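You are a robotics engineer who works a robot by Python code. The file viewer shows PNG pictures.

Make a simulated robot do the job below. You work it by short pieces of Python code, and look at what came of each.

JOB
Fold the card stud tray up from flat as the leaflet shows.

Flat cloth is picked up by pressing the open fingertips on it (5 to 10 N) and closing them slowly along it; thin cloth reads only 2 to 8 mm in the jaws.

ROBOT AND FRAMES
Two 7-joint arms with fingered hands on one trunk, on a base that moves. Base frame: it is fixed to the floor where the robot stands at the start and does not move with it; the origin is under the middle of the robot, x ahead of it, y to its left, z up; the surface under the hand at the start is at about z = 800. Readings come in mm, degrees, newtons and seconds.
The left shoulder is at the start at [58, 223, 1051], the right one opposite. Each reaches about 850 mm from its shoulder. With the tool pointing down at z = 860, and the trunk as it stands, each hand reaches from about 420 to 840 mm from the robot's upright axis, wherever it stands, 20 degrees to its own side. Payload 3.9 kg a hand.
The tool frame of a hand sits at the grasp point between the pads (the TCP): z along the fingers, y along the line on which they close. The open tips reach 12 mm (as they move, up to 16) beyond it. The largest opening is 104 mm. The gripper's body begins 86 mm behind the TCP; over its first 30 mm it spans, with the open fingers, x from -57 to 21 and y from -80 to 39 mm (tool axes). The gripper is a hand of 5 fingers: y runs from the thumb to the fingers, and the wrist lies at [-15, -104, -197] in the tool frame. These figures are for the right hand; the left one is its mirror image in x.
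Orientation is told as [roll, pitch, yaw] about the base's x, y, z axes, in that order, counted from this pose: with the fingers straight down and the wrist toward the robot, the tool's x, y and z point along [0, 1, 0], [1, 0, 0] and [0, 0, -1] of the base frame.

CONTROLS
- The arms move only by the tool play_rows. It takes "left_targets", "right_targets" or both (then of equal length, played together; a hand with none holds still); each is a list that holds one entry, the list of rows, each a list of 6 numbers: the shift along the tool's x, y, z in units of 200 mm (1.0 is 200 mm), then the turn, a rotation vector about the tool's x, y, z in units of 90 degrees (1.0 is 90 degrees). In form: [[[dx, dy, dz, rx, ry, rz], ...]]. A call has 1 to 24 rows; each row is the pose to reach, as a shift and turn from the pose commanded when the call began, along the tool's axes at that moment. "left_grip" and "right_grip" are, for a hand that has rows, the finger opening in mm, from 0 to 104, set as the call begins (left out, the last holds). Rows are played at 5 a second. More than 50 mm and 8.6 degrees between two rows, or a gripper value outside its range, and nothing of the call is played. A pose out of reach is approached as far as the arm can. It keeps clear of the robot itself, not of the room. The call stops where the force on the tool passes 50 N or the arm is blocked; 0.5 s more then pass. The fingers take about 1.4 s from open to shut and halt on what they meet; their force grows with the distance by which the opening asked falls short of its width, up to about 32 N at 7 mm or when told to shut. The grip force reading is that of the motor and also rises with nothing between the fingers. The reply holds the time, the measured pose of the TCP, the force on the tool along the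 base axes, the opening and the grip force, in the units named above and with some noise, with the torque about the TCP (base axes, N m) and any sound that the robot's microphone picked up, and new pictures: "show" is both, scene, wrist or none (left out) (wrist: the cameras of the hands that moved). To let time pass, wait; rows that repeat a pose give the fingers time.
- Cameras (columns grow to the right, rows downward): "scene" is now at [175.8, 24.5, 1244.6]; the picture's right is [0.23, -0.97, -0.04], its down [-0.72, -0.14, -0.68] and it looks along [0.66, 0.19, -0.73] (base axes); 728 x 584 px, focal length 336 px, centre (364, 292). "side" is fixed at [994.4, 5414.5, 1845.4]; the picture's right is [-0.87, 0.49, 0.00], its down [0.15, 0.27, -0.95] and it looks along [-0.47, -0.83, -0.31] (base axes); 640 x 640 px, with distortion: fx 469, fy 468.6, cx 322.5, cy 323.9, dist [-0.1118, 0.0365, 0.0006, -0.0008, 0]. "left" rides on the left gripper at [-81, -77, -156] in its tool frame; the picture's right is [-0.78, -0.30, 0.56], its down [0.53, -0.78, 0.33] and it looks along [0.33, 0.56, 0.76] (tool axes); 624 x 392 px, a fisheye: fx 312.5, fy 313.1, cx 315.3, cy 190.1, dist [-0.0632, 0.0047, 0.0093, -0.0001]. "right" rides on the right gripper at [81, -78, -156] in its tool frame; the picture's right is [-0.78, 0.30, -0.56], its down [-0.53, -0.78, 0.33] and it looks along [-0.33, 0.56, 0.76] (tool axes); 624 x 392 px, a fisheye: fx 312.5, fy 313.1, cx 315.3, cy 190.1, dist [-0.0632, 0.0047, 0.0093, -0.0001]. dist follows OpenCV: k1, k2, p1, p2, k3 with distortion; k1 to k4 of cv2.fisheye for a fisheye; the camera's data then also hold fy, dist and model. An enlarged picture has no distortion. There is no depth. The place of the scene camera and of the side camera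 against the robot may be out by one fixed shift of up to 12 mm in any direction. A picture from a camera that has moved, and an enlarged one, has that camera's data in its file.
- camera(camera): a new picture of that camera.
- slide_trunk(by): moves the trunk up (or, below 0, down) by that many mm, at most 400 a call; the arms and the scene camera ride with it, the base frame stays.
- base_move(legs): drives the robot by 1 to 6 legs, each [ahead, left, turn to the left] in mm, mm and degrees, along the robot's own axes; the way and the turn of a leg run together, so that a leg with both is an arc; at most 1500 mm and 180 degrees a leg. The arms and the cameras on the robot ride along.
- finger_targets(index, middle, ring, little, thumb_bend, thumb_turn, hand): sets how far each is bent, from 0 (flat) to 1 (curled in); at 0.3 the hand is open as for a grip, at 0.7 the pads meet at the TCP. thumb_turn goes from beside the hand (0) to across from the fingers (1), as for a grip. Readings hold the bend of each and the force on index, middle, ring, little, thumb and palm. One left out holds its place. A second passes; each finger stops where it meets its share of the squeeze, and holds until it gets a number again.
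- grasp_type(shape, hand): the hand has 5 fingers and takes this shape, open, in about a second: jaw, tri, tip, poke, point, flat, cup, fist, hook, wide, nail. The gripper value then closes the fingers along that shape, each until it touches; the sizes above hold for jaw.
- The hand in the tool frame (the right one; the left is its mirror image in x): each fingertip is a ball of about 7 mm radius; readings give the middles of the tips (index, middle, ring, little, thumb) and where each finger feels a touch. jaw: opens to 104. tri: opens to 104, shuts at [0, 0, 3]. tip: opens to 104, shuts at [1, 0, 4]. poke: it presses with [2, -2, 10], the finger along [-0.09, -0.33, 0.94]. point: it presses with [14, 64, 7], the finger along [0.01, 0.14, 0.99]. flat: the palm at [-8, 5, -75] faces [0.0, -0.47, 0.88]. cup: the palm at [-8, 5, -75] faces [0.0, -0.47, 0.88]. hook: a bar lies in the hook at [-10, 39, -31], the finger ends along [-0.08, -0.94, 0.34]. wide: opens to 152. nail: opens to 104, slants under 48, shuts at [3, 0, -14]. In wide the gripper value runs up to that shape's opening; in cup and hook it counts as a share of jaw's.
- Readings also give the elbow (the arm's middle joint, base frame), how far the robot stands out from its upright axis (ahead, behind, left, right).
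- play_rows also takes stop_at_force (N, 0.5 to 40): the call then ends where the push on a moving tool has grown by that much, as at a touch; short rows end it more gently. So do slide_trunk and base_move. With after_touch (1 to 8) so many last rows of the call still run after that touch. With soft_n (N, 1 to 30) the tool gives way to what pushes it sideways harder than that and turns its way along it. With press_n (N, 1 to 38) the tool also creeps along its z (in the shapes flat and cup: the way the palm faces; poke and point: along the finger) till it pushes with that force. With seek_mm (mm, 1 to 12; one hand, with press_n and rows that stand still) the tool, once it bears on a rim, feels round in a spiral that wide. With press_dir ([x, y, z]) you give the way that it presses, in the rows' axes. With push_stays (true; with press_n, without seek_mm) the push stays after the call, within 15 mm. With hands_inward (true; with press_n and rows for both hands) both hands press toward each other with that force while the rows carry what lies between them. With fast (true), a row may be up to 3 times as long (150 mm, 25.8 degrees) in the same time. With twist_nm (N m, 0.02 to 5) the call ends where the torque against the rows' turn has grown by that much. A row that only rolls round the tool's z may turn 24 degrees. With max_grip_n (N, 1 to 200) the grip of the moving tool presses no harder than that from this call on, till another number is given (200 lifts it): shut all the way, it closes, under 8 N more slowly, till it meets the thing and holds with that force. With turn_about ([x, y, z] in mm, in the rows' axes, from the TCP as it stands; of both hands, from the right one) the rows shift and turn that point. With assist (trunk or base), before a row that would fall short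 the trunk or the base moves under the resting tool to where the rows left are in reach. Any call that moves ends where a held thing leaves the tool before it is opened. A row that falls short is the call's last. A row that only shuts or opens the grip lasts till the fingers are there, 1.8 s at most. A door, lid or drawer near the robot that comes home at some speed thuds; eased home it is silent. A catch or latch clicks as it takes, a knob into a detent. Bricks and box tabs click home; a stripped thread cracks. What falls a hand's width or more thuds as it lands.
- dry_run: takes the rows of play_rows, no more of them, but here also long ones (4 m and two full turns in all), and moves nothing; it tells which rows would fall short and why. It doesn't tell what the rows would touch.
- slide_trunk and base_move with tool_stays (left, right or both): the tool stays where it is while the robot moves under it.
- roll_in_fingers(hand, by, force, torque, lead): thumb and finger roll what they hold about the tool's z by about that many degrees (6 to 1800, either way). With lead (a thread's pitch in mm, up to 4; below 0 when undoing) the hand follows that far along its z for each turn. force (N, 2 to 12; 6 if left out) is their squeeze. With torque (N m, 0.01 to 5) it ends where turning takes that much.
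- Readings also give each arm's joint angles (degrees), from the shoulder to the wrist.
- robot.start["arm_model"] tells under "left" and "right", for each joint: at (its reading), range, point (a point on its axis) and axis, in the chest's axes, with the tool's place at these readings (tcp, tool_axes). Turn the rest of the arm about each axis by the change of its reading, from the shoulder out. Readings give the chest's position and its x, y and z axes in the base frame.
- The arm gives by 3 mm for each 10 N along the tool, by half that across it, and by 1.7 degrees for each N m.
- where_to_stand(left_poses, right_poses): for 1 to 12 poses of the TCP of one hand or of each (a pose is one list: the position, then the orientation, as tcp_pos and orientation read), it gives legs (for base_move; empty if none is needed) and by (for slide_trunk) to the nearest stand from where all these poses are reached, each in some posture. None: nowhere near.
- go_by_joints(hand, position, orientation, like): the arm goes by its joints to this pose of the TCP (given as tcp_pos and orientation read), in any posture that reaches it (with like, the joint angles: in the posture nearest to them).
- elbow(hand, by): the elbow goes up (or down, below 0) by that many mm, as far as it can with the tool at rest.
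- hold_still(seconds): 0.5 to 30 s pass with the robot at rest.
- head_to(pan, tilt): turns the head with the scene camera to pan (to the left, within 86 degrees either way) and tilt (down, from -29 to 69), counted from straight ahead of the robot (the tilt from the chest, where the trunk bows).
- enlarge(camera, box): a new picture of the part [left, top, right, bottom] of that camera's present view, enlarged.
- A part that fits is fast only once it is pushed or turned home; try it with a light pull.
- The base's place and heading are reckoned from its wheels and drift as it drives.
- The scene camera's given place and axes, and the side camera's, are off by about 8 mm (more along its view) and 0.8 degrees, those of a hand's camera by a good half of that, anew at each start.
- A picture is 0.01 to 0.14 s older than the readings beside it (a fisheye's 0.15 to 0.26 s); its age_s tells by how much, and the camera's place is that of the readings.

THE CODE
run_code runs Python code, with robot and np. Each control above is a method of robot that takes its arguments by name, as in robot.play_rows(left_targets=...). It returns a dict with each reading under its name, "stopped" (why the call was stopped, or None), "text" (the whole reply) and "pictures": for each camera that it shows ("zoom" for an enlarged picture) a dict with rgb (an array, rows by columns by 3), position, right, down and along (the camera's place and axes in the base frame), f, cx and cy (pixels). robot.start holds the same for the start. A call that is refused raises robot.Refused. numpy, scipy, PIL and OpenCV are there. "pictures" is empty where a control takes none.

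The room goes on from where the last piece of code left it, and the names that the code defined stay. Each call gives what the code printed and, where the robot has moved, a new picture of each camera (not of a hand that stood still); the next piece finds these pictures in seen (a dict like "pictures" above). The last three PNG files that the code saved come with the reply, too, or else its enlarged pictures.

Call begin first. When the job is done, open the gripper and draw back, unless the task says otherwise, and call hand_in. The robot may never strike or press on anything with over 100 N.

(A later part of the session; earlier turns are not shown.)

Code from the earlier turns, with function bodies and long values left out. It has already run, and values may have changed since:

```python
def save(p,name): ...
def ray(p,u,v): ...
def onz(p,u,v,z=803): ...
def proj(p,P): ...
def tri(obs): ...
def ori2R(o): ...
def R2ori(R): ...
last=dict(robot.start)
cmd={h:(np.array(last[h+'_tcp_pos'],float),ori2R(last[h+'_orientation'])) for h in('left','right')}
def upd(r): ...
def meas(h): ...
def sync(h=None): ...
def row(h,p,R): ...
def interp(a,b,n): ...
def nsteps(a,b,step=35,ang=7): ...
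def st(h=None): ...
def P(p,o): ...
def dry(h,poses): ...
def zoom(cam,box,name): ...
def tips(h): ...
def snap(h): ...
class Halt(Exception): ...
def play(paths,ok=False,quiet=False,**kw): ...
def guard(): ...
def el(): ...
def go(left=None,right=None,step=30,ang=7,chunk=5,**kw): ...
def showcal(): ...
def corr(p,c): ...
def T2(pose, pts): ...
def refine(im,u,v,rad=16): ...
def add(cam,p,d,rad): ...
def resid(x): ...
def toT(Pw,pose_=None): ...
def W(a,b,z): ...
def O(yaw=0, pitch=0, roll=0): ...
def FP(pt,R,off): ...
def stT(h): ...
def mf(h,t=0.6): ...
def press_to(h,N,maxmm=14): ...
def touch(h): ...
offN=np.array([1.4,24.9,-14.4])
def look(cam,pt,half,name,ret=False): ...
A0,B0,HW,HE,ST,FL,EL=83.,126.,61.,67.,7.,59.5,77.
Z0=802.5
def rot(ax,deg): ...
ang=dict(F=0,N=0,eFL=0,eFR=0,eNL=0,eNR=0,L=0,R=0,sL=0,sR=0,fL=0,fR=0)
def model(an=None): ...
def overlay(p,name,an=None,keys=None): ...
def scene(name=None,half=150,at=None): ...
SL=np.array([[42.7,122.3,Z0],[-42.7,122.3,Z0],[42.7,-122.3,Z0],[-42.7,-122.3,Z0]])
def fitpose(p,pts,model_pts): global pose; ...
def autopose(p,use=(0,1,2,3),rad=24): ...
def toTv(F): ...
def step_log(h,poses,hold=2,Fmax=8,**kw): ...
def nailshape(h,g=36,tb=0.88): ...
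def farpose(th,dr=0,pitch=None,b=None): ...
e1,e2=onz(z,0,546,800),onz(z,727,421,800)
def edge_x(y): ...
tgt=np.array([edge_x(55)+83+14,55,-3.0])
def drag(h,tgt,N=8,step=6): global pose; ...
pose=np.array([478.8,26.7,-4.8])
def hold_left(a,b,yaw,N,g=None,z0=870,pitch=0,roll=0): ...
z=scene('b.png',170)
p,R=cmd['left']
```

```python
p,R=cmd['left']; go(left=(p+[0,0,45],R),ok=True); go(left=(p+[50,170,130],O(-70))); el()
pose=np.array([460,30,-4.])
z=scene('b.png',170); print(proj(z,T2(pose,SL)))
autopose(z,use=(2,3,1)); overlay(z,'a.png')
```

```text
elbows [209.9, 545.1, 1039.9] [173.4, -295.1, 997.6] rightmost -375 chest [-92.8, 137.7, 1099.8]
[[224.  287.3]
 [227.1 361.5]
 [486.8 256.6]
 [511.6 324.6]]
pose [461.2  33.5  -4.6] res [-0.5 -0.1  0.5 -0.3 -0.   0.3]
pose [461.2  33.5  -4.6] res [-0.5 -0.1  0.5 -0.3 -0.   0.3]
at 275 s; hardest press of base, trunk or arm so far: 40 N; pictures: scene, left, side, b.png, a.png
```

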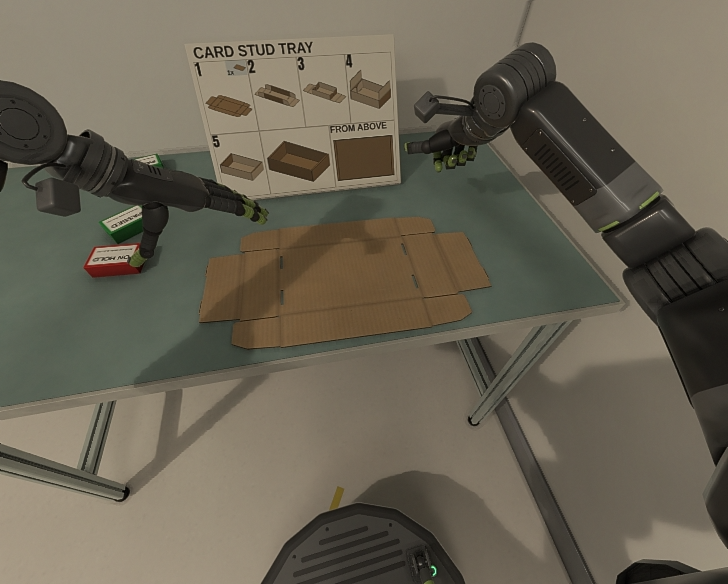

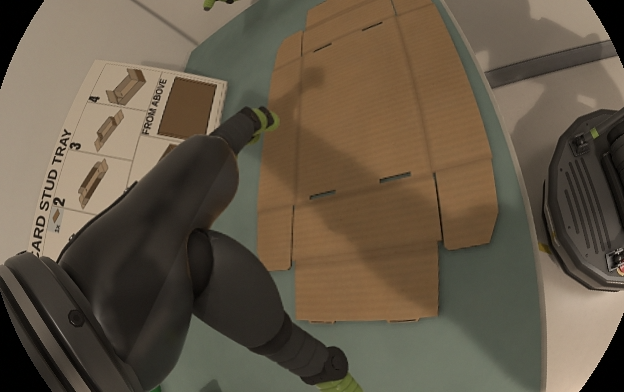

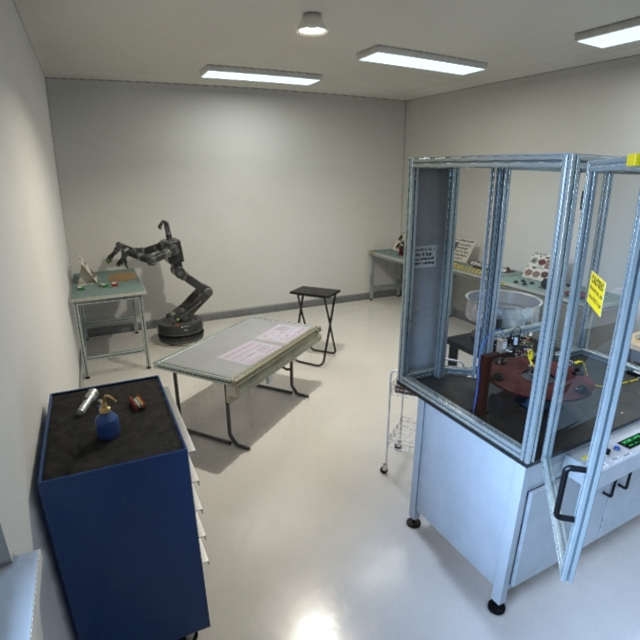

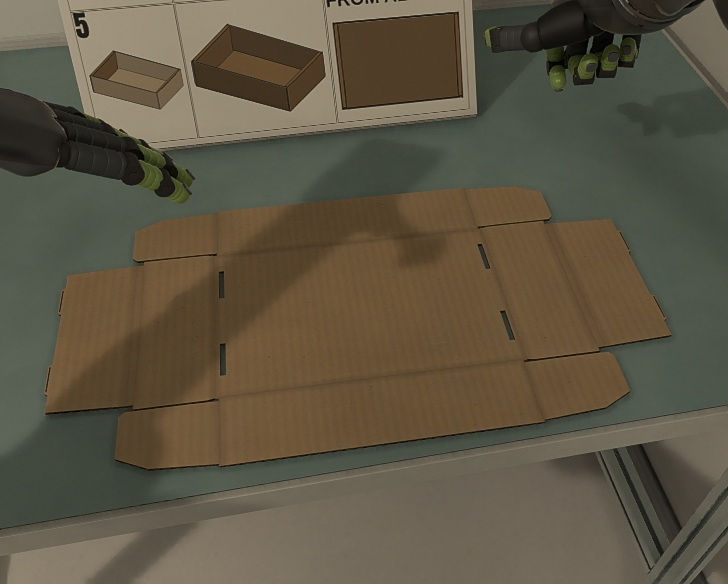

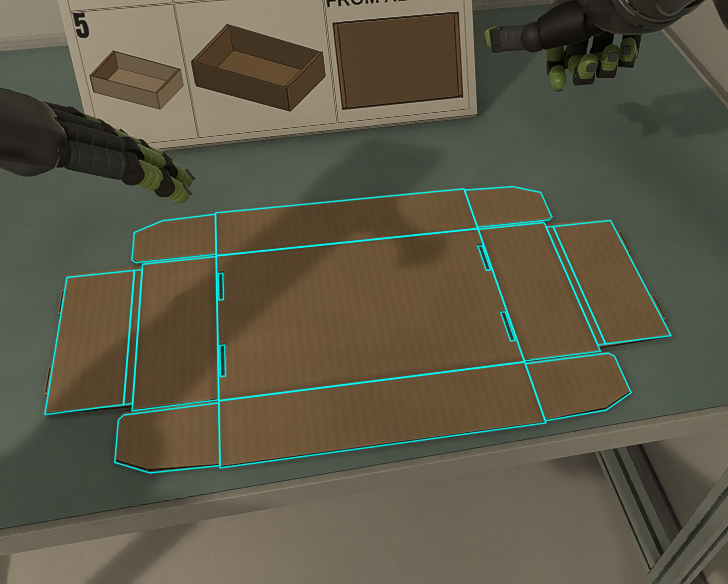

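```python
Rf=O(0,-4)
go(right=FP(W(158,5,880),Rf,offN),chunk=3); el()
go(right=FP(W(158,5,816),Rf,offN),step=15); stT('right')
step_log('right',[FP(W(158,5,z),Rf,offN) for z in np.arange(809,800,-1.0)],Fmax=1.5)
zc=(cmd['right'][0]+Rf@offN)[2]; print(zc)
go(right=FP(W(120,5,zc),Rf,offN),step=3); stT('right')
pose[0]-=29; pose[1]+=2
z=scene('b.png',170); autopose(z,use=(0,1,3)); overlay(z,'a.png')
```

```text
elbows [209.4, 544.5, 1039.3] [252.5, -141.9, 999.7] rightmost -222 chest [-93.4, 138.6, 1101.5]
R tcpT [132.9   5.5 807.3] idx [159.5   7.3 819.4] F [ 0.2  0.  -0.5] ff [0.1, 0.1, 0.0, 0.0, 0.1, 0.1] err [0.9 1.8 3.9]
idx [159.7   6.6 812.5] F [-0.1 -0.1 -0.2] ff [0.0, 0.0, 0.0, 0.0, 0.0] t [] | other [ 0.  -0.2 -0.2]
idx [159.4   6.2 812. ] F [ 0.2 -0.1 -0.2] ff [0.1, 0.0, 0.1, 0.0, 0.1] t [] | other [ 0.1 -0.1  0.1]
idx [158.7   6.9 809.1] F [-0.1  0.5  0.1] ff [0.0, 0.1, 0.0, 0.0, 0.0] t [] | other [ 0.8 -0.1 -0.2]
idx [158.5   6.8 808.7] F [ 0.1  0.1 -0.2] ff [0.0, 0.1, 0.0, 0.0, 0.0] t [] | other [-0.1  0.4  0.1]
idx [158.5   6.1 806.9] F [ 0.3 -0.3  0.1] ff [0.0, 0.1, 0.1, 0.1, 0.0] t [] | other [ 0.  -0.1 -0.2]
idx [158.4   5.9 806.7] F [0.1 0.  0.2] ff [0.2, 0.0, 0.1, 0.0, 0.1] t [] | other [-0.2 -0.1  0.1]
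idx [160.1   6.2 807.1] F [ 1.  -0.3  1.8] ff [2.1, 0.0, 0.0, 0.0, 0.0] t [[5.1, 20.8, -6.6]] | other [-0.1  0.4 -0.3]
Fmax
803.0
R tcpT [ 95.6   4.6 795.2] idx [122.3   7.2 807.4] F [ 2.2 -0.6  3.2] ff [3.6, 0.0, 0.0, 0.0, 0.0, 0.0] err [1.5 0.9 4.8]
pose [433.1  33.9  -4.7] res [-0.6  0.4  0.8  0.1 -0.2 -0.5]
pose [433.1  33.9  -4.7] res [-0.6  0.4  0.8  0.1 -0.2 -0.5]
at 288 s; hardest press of base, trunk or arm so far: 40 N; pictures: scene, right, side, b.png, a.png
```

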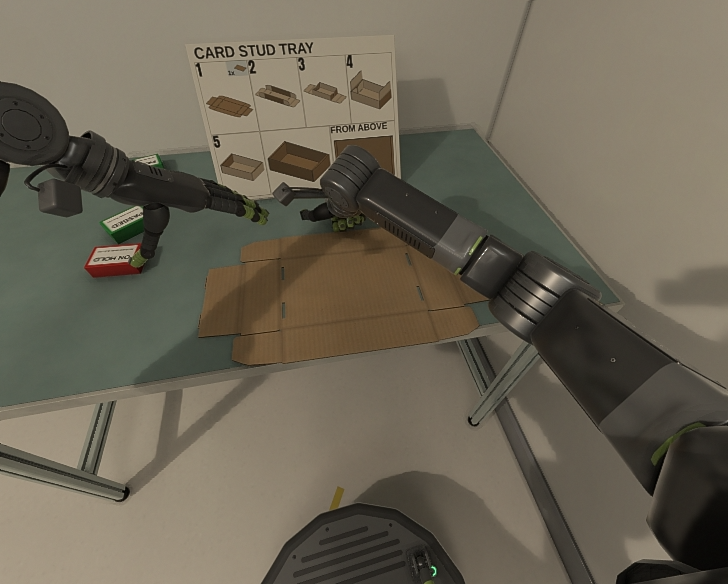

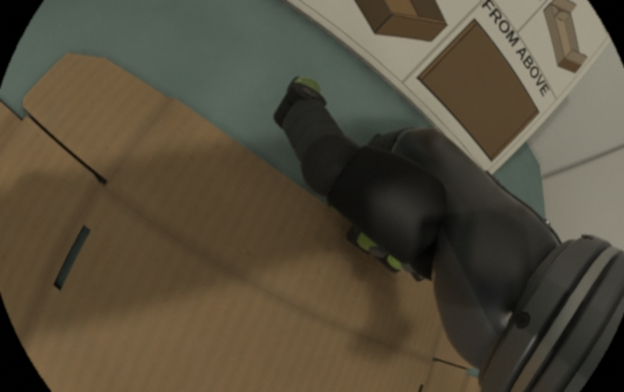

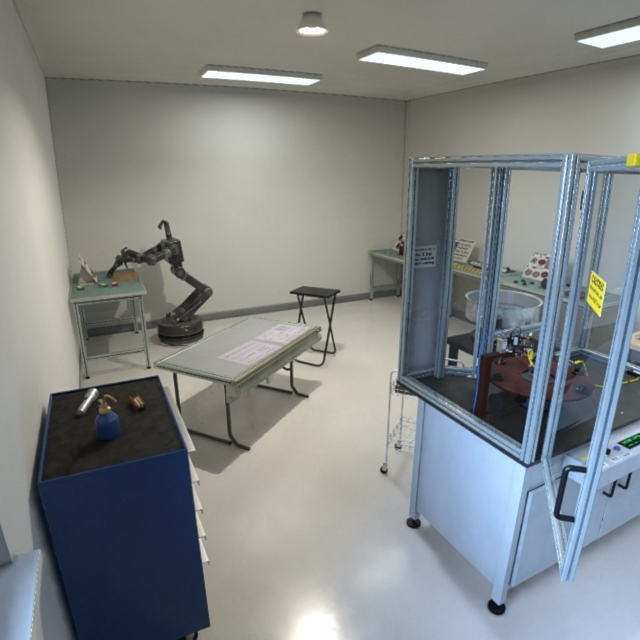

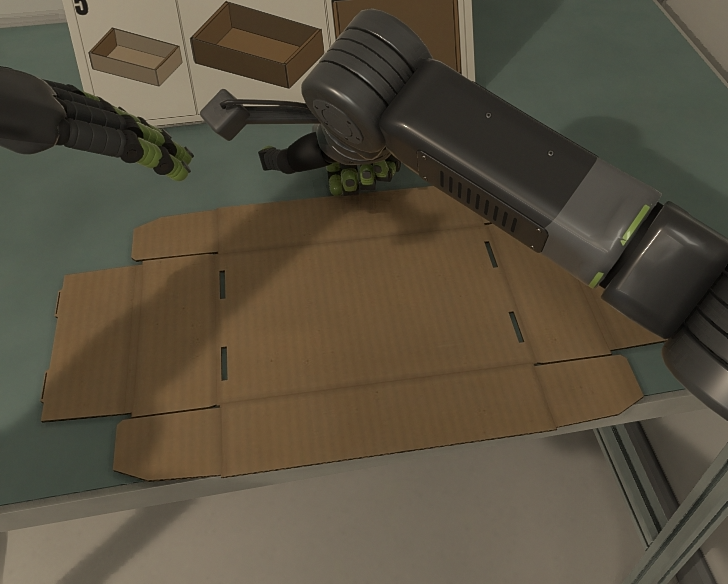

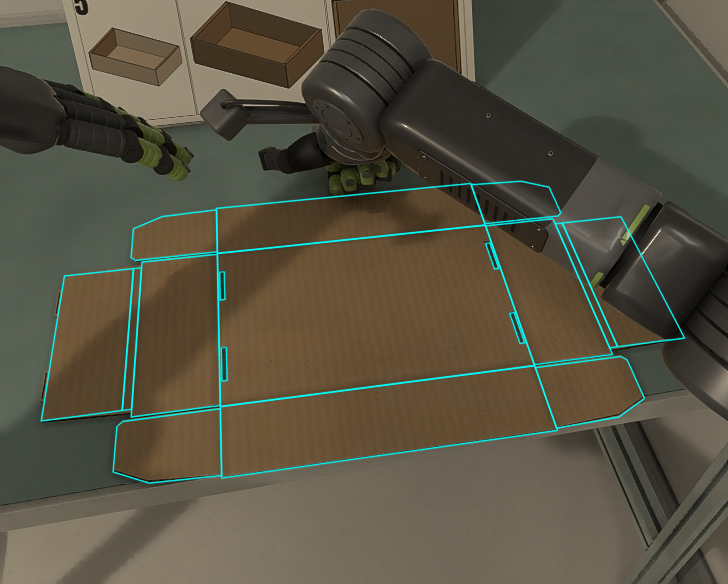

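```python
go(right=FP(W(152,20,zc+0.5),Rf,offN),step=3)
go(right=FP(W(118,20,zc),Rf,offN),step=3); stT('right')
go(right=FP(W(123,20,zc+3),Rf,offN),step=3)
go(right=FP(W(125,20,850),Rf,offN),step=15)
go(right=FP(W(110,-130,920),Rf,offN)); el()
pose[0]-=30; pose[1]+=2
z=scene('b.png',170); autopose(z,use=(0,1,3)); overlay(z,'a.png')
print('table edge a:',toT(e1),toT(e2))
```

```text
R tcpT [ 93.5  19.5 795.9] idx [120.5  21.8 808.6] F [1.2 0.4 2.7] ff [2.7, 0.0, 0.0, 0.0, 0.0, 0.0] err [1.5 0.9 5.5]
elbows [212.9, 544.0, 1042.5] [188.5, -271.6, 985.9] rightmost -354 chest [-92.7, 138.8, 1100.4]
pose [402.7  34.3  -3.5] res [-0.4  0.3  0.5  0.2 -0.1 -0.4]
pose [402.7  34.3  -3.5] res [-0.4  0.3  0.5  0.2 -0.1 -0.4]
table edge a: [-103.7  286.5  800. ] [ -95.7 -271.3  800. ]
at 297 s; hardest press of base, trunk or arm so far: 40 N; pictures: scene, right, side, b.png, a.png
```

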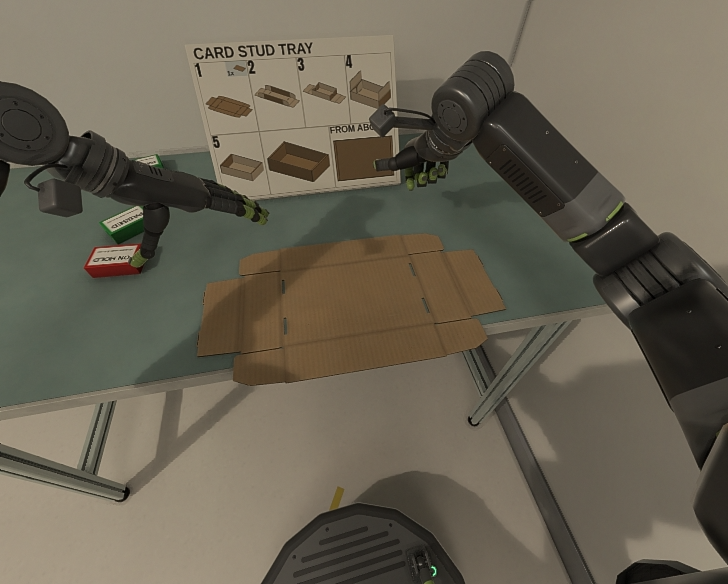

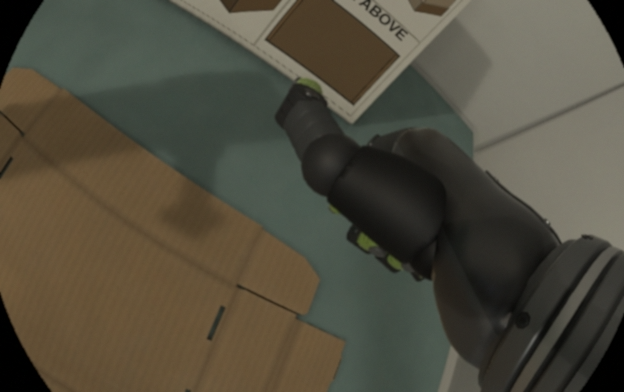

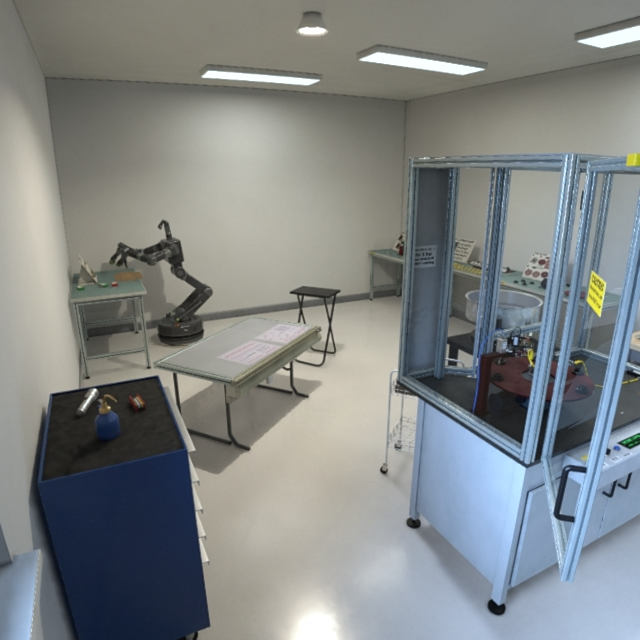

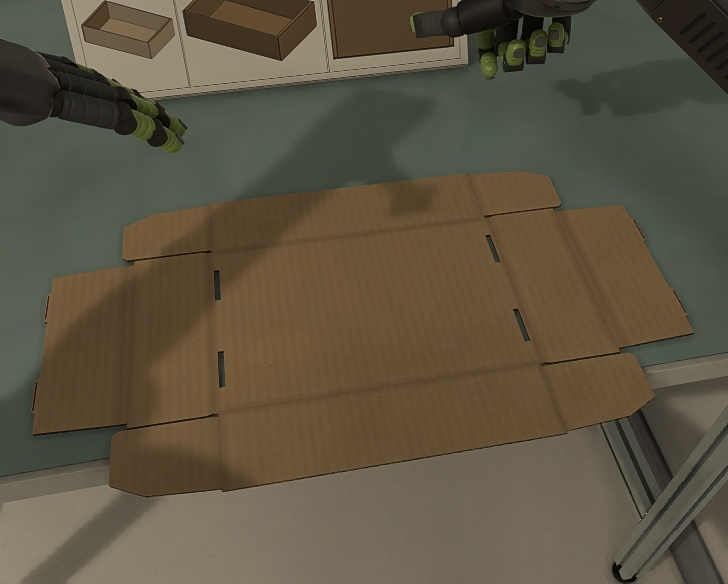

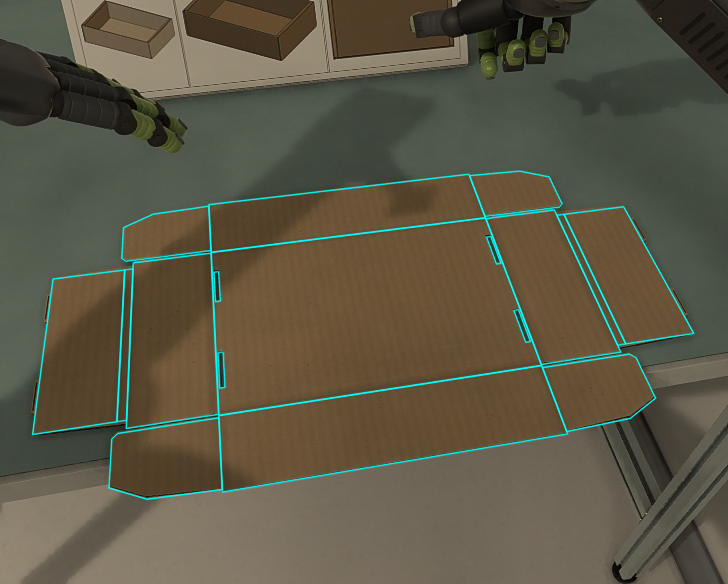

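```python
upd(robot.grasp_type(shape='jaw',hand='left'))
r=upd(robot.base_move(legs=[[-110,0,0]])); sync(); print(last['robot x, y, heading']); el()
upd(robot.grasp_type(shape='nail',hand='right'))
play({'right':[cmd['right']]*8},right_grip=36)
upd(robot.finger_targets(hand='right',index=0.3,middle=0.3,ring=0.3,little=0.3)); upd(robot.hold_still(seconds=1.0)); print(last['right_fingertips'],last['right_bend'])
offTh=np.array(last['right_fingertips'][4])
z=scene('b.png',150); autopose(z,use=(1,3)); overlay(z,'a.png')
Rn=O(0,32)
dry('right',[FP(W(-175,-65,880),Rn,offTh),FP(W(-175,-65,788),Rn,offTh),FP(W(-132,-65,788),Rn,offTh),FP(W(-92,-65,852),Rn,offTh),FP(W(-50,-65,847),Rn,offTh)])
```

```text
[-211.5, 140.5, -0.2]
elbows [98.7, 544.1, 1042.6] [78.4, -275.6, 988.2] rightmost -350 chest [-204.1, 138.9, 1101.6]
[[5.8, 43.0, 6.0], [-10.6, 46.1, 0.4], [-26.2, 33.5, -7.4], [-38.6, 21.6, -19.9], [2.4, -25.7, -15.2]] [0.4, 0.41, 0.52, 0.65, 0.47, 1.0]
pose [402.8  35.1  -3.4] res [ 0.   0.4 -0.  -0.4]
pose [402.8  35.1  -3.4] res [ 0.   0.4 -0.  -0.4]
every row is in reach
right fingertips at the last pose, as now bent (base frame): [[420.0, -27.0, 866.0], [417.0, -44.0, 873.0], [402.0, -59.0, 872.0], [384.0, -69.0, 876.0], [349.0, -27.0, 847.0]]
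at 306 s; hardest press of base, trunk or arm so far: 40 N; pictures: scene, right, left, side, b.png, a.png
```

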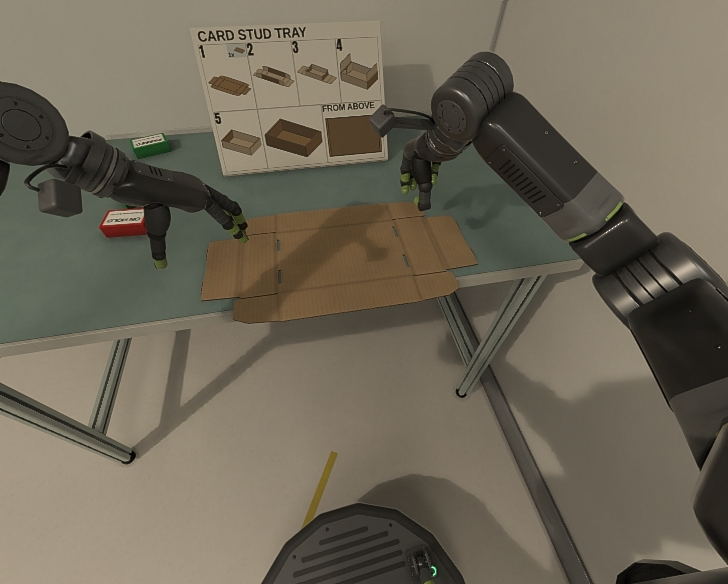

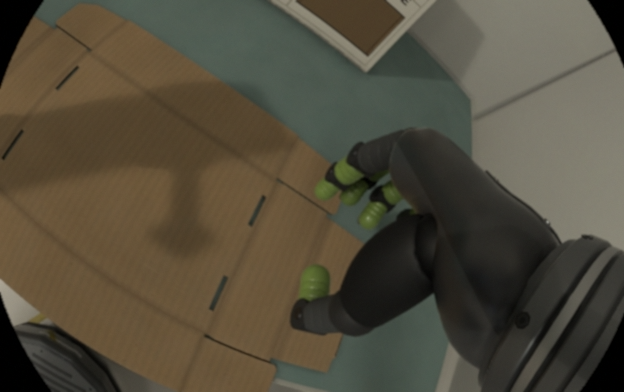

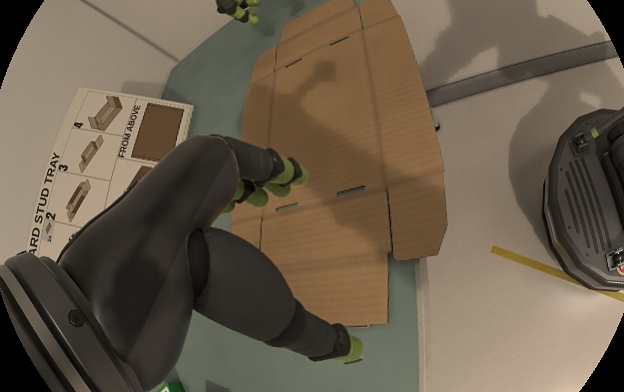

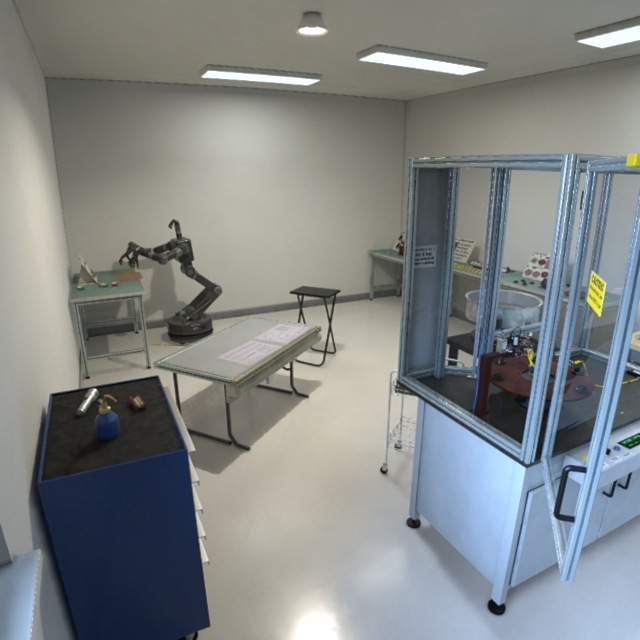

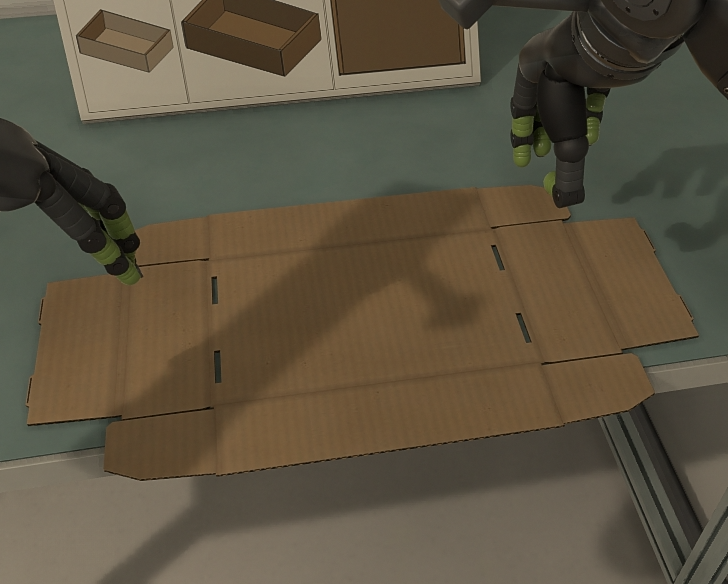

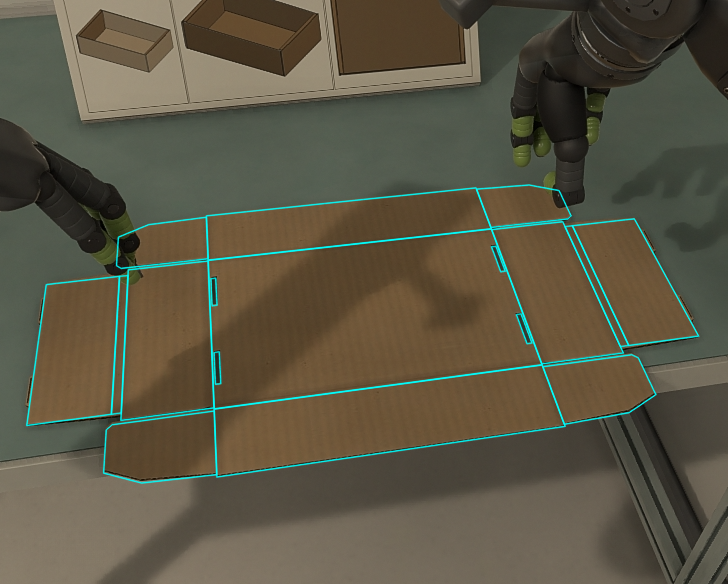

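```python
upd(robot.finger_targets(hand='right',index=0.25,middle=0.25,ring=0.25,little=0.25)); upd(robot.hold_still(seconds=1.0)); print(last['right_fingertips'],last['right_bend'])
hold_left(10,55,-85,28,g=85,z0=900,pitch=1); el()
go(right=FP(W(-120,-90,930),O(0,20),offTh),chunk=3); el()
go(right=FP(W(-170,-70,880),Rn,offTh),chunk=3); el()
go(right=FP(W(-170,-70,815),Rn,offTh),step=15,chunk=3); el(); print(toT(tips('right')))
```

```text
[[6.9, 65.0, 0.6], [-11.0, 67.1, 2.6], [-28.0, 67.6, -1.9], [-44.8, 60.2, -20.8], [2.4, -25.7, -15.2]] [0.26, 0.25, 0.25, 0.26, 0.44, 1.0]
hold [  9.9  52.  813.3] [-3.9, 5.3, 27.5] [0.0, 13.8, 0.0, 0.0, 15.2, 0.0] [None, [8.1, 50.8, 11.8], None, None, [-4.9, -56.8, 9.6]] [[-6.0, 49.5, 3.4], [10.8, 49.4, 3.2], [28.1, 49.8, 0.2], [42.7, 48.8, -15.1], [-0.6, -51.6, 3.2]]
elbows [150.1, 318.2, 1034.1] [82.0, -269.8, 984.9] rightmost -350 chest [-208.5, 139.4, 1100.3]
elbows [150.1, 318.2, 1034.1] [23.7, -306.1, 944.4] rightmost -380 chest [-209.0, 139.5, 1100.3]
elbows [150.1, 318.2, 1034.1] [-19.1, -311.3, 908.9] rightmost -384 chest [-209.1, 138.5, 1099.5]
elbows [150.1, 318.2, 1034.1] [-48.7, -309.5, 888.4] rightmost -384 chest [-209.1, 138.5, 1099.5]
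[[ -83.8  -65.1  849.4]
 [ -80.9  -83.   848.9]
 [ -82.9 -100.   852.9]
 [ -98.3 -117.   865.2]
 [-168.8  -69.6  814. ]]
at 324 s; hardest press of base, trunk or arm so far: 40 N; pictures: scene, right, left, side
```

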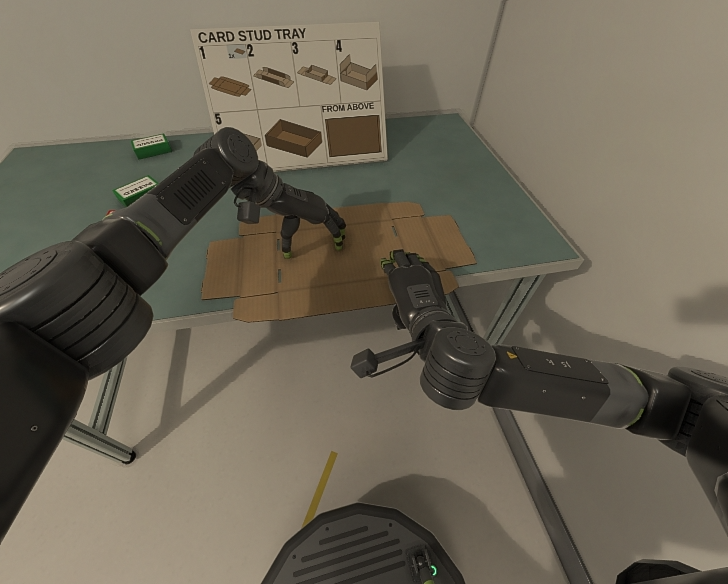

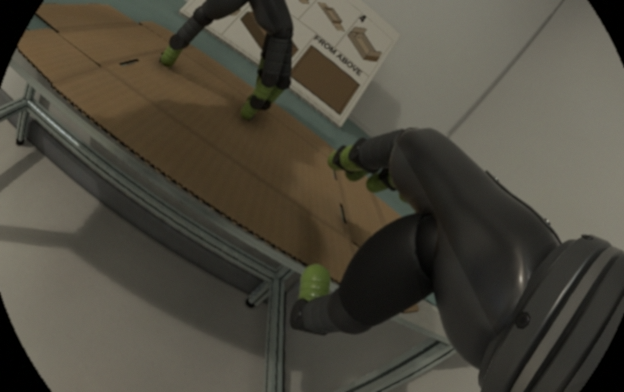

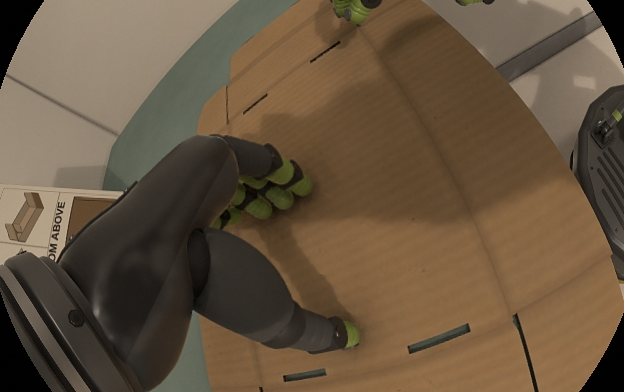

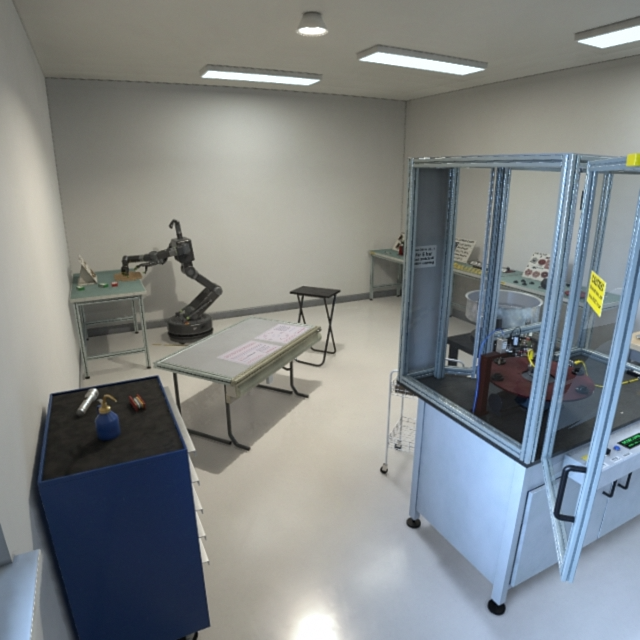

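```python
def step_log(h,poses,hold=2,Fmax=8,fi=0,lab=None,**kw):
    o='left' if h=='right' else 'right'
    for i,q in enumerate(poses):
        r=play({h:[q]*(hold+1)},**kw)
        F=np.array(r.get(h+'_mean force',r[h+'_contact_force'])); Fo=np.array(r.get(o+'_mean force',r[o+'_contact_force']))
        print('' if lab is None else lab[i],'tip',toT(tips(h)[fi]),'F',toTv(F),'ff',last[h+'_finger forces'],'t',[t for t in (r.get(h+'_touch') or []) if t],'| other',toTv(Fo))
        if r['stopped']: return False
        guard()
        if np.linalg.norm(F)>Fmax: print('Fmax'); return False
    return True
def wallpt(sa,th,r,b,off=10):
    t=np.radians(th); return W(sa*(A0+r*np.cos(t)+off*np.sin(t)),b,802+r*np.sin(t)-off*np.cos(t))
go(right=FP(W(-170,-65,785),Rn,offTh),step=8,stop_at_force=3); 
go(right=FP(W(-134,-65,785),Rn,offTh),step=5,stop_at_force=3); print(toT(tips('right')))
ths=[-4,0,5,10,15,20,28,36,45,54,63,72,81,90]
step_log('right',[FP(wallpt(-1,t,50,-65),Rn,offTh) for t in ths],Fmax=12,fi=4,lab=ths)
```

```text
[[ -48.3  -60.   819.9]
 [ -45.5  -77.9  819.4]
 [ -47.5  -94.9  823.4]
 [ -62.9 -111.9  835.7]
 [-133.4  -64.4  784.7]]
-4 tip [-131.5  -64.6  789.1] F [-0.1 -0.4 -0.2] ff [0.0, 0.0, 0.0, 0.1, 0.0, 0.0] t [] | other [-2.2  4.8 27.6]
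0 tip [-132.2  -64.5  792.2] F [-0.  -0.1  0.2] ff [0.0, 0.0, 0.0, 0.0, 0.0, 0.0] t [] | other [-2.6  4.4 27.4]
5 tip [-132.8  -65.   794.6] F [ 0.5 -0.4 -1.1] ff [0.0, 0.1, 0.0, 0.1, 1.3, 0.0] t [[2.0, -23.2, -19.9]] | other [-2.   3.7 27.6]
10 tip [-132.2  -65.2  797. ] F [ 0.6  0.3 -2.2] ff [0.0, 0.0, 0.0, 0.1, 2.7, 0.0] t [[2.3, -22.7, -18.4]] | other [-2.4  4.1 27.7]
15 tip [-133.5  -65.8  801.8] F [ 0.7  0.4 -3.7] ff [0.1, 0.0, 0.1, 0.0, 3.6, 0.1] t [[1.5, -23.6, -19.1]] | other [-3.4  4.  27.7]
20 tip [-132.3  -64.7  807.1] F [ 0.6 -0.7 -5.3] ff [0.1, 0.0, 0.0, 0.1, 4.8, 0.0] t [[2.1, -23.2, -18.0]] | other [-3.3  5.  27.2]
28 tip [-131.   -64.6  812.8] F [-0.4 -0.4 -6.8] ff [0.0, 0.1, 0.0, 0.0, 6.5, 0.1] t [[2.5, -24.3, -17.4]] | other [-2.3  4.2 28. ]
36 tip [-127.7  -66.1  816.6] F [-0.1 -0.2 -7.3] ff [0.0, 0.0, 0.1, 0.0, 6.9, 0.1] t [[0.1, -23.4, -16.1]] | other [-2.3  3.9 28. ]
45 tip [-123.3  -65.9  824.8] F [-1.2 -1.5 -7.7] ff [0.0, 0.1, 0.0, 0.0, 6.9, 0.0] t [[1.1, -24.1, -15.2]] | other [-2.2  4.1 27.9]
54 tip [-119.9  -66.   831. ] F [-1.2 -1.1 -7.3] ff [0.0, 0.0, 0.0, 0.1, 6.5, 0.1] t [[1.0, -24.1, -13.4]] | other [-1.6  3.5 27.7]
63 tip [-115.3  -65.8  835.6] F [-2.5 -1.5 -6.9] ff [0.0, 0.0, 0.0, 0.0, 6.0, 0.1] t [[0.7, -23.8, -13.8]] | other [-1.2  4.2 28.1]
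72 tip [-105.7  -66.6  841.1] F [-3.9 -0.6 -5.6] ff [0.1, 0.0, 0.0, 0.0, 6.2, 0.0] t [[-0.8, -24.0, -9.1]] | other [ 1.1  2.7 26.9]
81 tip [-102.2  -67.3  845.8] F [-4.8 -0.6 -4.4] ff [0.0, 0.1, 0.0, 0.0, 5.9, 0.1] t [[-2.9, -24.3, -6.2]] | other [ 1.7 -0.3 26.6]
90 tip [-94.4 -66.  850.1] F [-4.9 -0.6 -2.9] ff [0.0, 0.0, 0.1, 0.0, 5.4, 0.1] t [[-2.3, -22.9, -5.9]] | other [ 1.4 -0.6 26.6]
at 339 s; hardest press of base, trunk or arm so far: 40 N; pictures: scene, right, side
```

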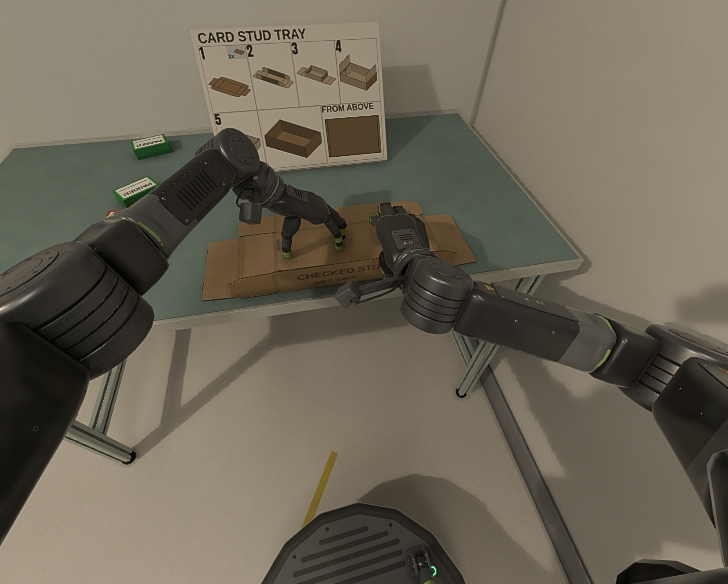

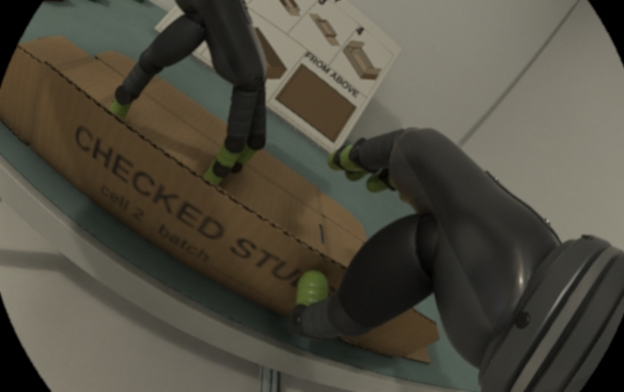

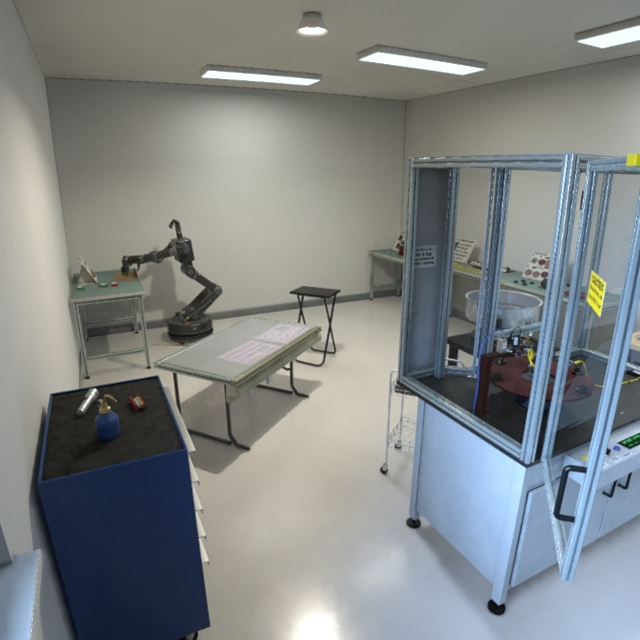

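```python
ths=[97,104,110,116]
step_log('right',[FP(wallpt(-1,t,50,-65),Rn,offTh) for t in ths],Fmax=12,fi=4,lab=ths)
wr=robot.camera(camera='right')['pictures']['right']; save(wr,'c.png')
ths=[110,104,98,92,86,80,72]
step_log('right',[FP(wallpt(-1,t,50,-65),Rn,offTh) for t in ths],Fmax=12,fi=4,lab=ths)
go(right=FP(W(-150,-75,870),Rn,offTh))
ang['N']=90
z=scene('b.png',150); overlay(z,'a.png')
```

```text
97 tip [-88.8 -66.  852.1] F [-5.1 -0.1 -2.4] ff [0.0, 0.0, 0.0, 0.0, 5.1, 0.1] t [[-3.0, -22.7, -6.4]] | other [ 1.6 -0.9 26.4]
104 tip [-82.6 -68.  851.7] F [-5.  -0.6 -1.6] ff [0.0, 0.0, 0.1, 0.0, 4.8, 0.0] t [[-3.3, -23.2, -7.2]] | other [ 1.8 -0.9 26.2]
110 tip [-76.7 -64.7 851.8] F [-4.8  0.1 -1. ] ff [0.0, 0.0, 0.0, 0.0, 3.8, 0.0] t [[-3.8, -21.9, -8.0]] | other [ 1.8 -1.1 26.3]
116 tip [-70.2 -64.9 851. ] F [-4.3 -0.4 -0.5] ff [0.0, 0.0, 0.1, 0.0, 4.5, 0.0] t [[-3.2, -22.5, -7.9]] | other [ 1.2 -1.6 26.5]
110 tip [-75.3 -65.2 854.2] F [-3.2  0.4 -0.5] ff [0.0, 0.0, 0.0, 0.0, 2.9, 0.0] t [[-2.5, -21.1, -8.0]] | other [ 0.4 -1.1 26.5]
104 tip [-80.2 -66.  852.9] F [-2.2  0.1  1.2] ff [0.0, 0.0, 0.0, 0.0, 2.2, 0.0] t [[-3.0, -20.1, -7.7]] | other [ 0.8 -1.4 26.6]
98 tip [-85.7 -66.2 852. ] F [-1.9  0.4  1.3] ff [0.0, 0.0, 0.0, 0.0, 2.0, 0.0] t [[-3.3, -20.6, -8.8]] | other [ 0.9 -0.6 26.9]
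92 tip [-91.8 -65.7 851.9] F [-1.5 -0.3  0.4] ff [0.0, 0.1, 0.1, 0.0, 1.1, 0.0] t [[-2.3, -20.1, -7.6]] | other [ 0.3 -1.1 26.7]
86 tip [-94.9 -63.5 849.2] F [-0.7 -0.   0.8] ff [0.0, 0.0, 0.0, 0.1, 0.8, 0.1] t [[-3.8, -19.9, -8.5]] | other [ 0.5 -1.2 26.9]
80 tip [-101.4  -62.2  849.2] F [-0.5  0.3 -0.7] ff [0.0, 0.0, 0.0, 0.0, 0.1, 0.0] t [] | other [ 0.6 -1.1 26.7]
72 tip [-107.8  -64.6  845.6] F [0.1 0.1 0.2] ff [0.0, 0.0, 0.1, 0.1, 0.0, 0.0] t [] | other [ 0.5 -1.2 26.8]
at 350 s; hardest press of base, trunk or arm so far: 40 N; pictures: scene, right, side, c.png, b.png, a.png
```

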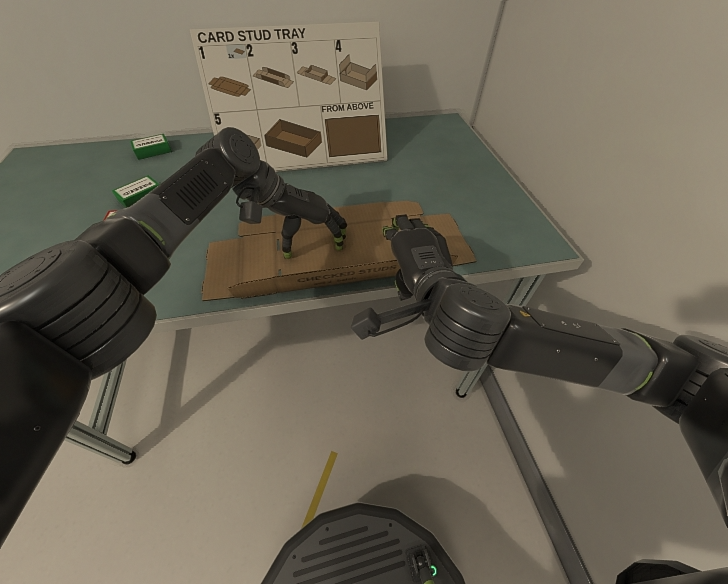

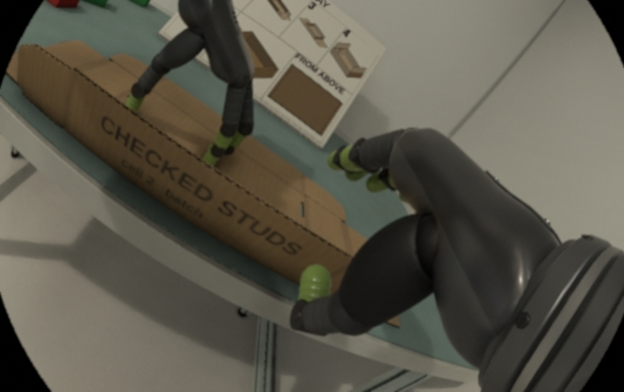

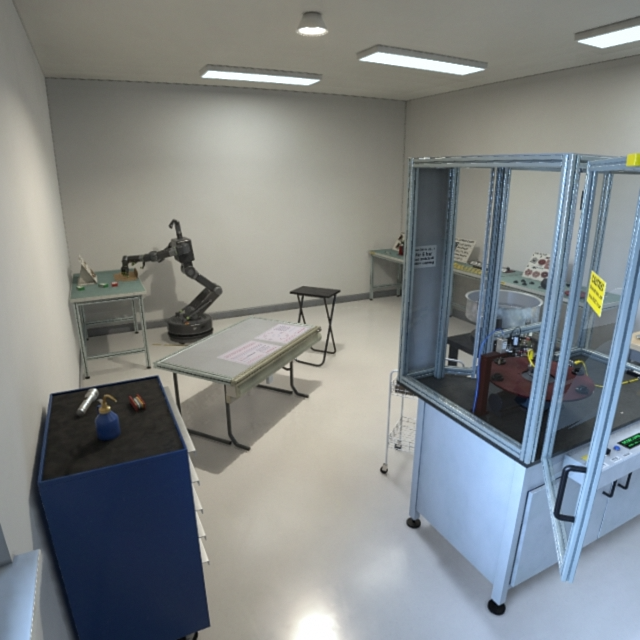

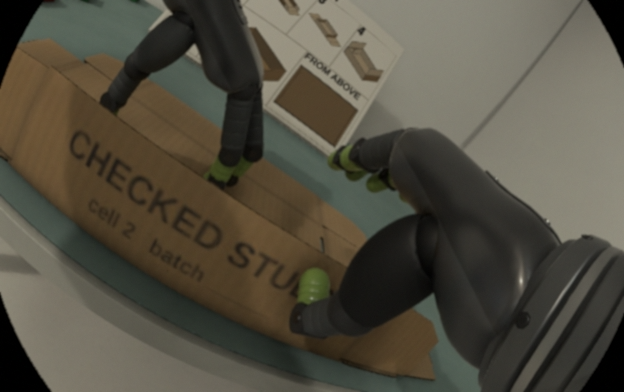

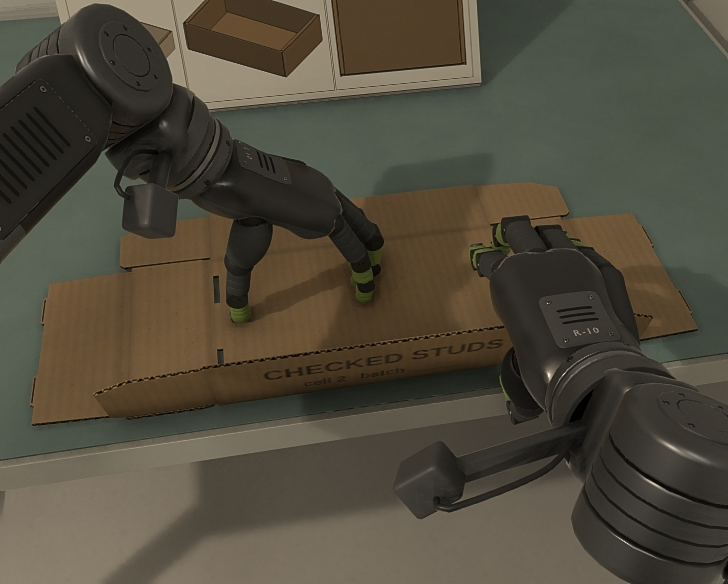

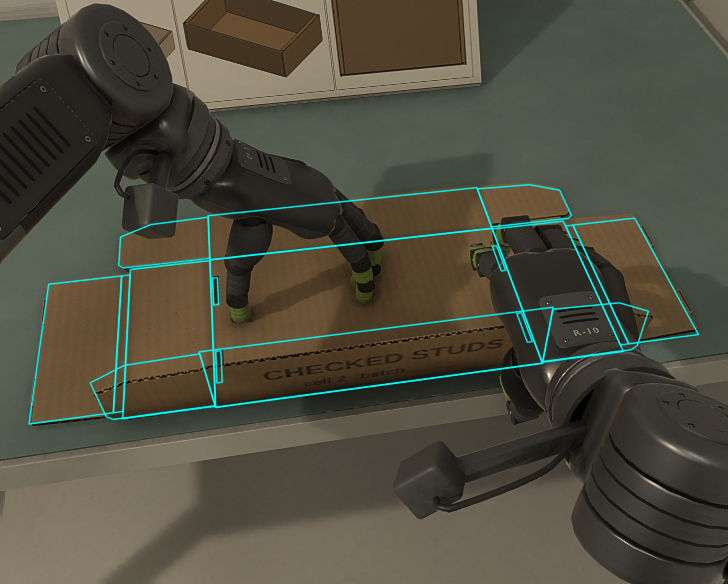

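```python
def wall_angle(p,sa,pix):
    out=[]
    for u,v in pix:
        o,d=ray(p,u,v); o=toT(o); d=toTv(d)
        # intersect with cylinder radius HW about the hinge
        oo=np.array([sa*o[0]-A0,o[2]-Z0]); dd=np.array([sa*d[0],d[2]])
        a_,b_,c_=dd@dd,2*oo@dd,oo@oo-HW**2; disc=b_*b_-4*a_*c_
        s=(-b_-np.sqrt(max(disc,0)))/(2*a_); q=oo+s*dd
        out.append(round(float(np.degrees(np.arctan2(q[1],q[0]))),1))
    return out
pose=np.array([404.0,34.6,-3.1])
print(wall_angle(z,-1,[(300,354),(450,332),(210,367)]))
go(right=FP(wallpt(-1,72,50,-65),Rn,offTh),step=15)
def arc(h,f,t0,t1,dt=5,**kw):
    n=max(1,int(np.ceil(abs(t1-t0)/dt))); return play({h:[f(t) for t in np.linspace(t0,t1,n+1)[1:]]},**kw)
fN=lambda t:FP(wallpt(-1,t,49,-65),Rn,offTh)
arc('right',fN,72,115)
ths=[120,126,132]
step_log('right',[fN(t) for t in ths],Fmax=12,fi=4,lab=ths)
upd(robot.hold_still(seconds=1))
z1=scene('c.png',150)
arc('right',fN,132,75,6)
go(right=FP(W(-150,-75,870),Rn,offTh))
z=scene('b.png',150); overlay(z,'a.png')
```

```text
[76.9, 78.6, 76.1]
120 tip [-69.4 -67.3 849. ] F [-4.3 -1.1 -0. ] ff [0.1, 0.0, 0.1, 0.2, 4.4, 0.0] t [[-1.5, -22.4, -7.8]] | other [ 1.9 -0.6 27.8]
126 tip [-65.  -65.5 847.3] F [-5.1 -0.3  0.5] ff [0.0, 0.0, 0.0, 0.1, 5.0, 0.0] t [[3.5, -22.1, -8.3]] | other [ 1.8 -0.8 28.2]
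132 tip [-61.5 -64.2 844.8] F [-6.  -0.1  1.2] ff [0.1, 0.0, 0.1, 0.1, 5.2, 0.0] t [[5.7, -22.8, -7.0]] | other [ 1.7 -0.9 27.7]
at 360 s; hardest press of base, trunk or arm so far: 40 N; pictures: scene, side, c.png, b.png, a.png
```

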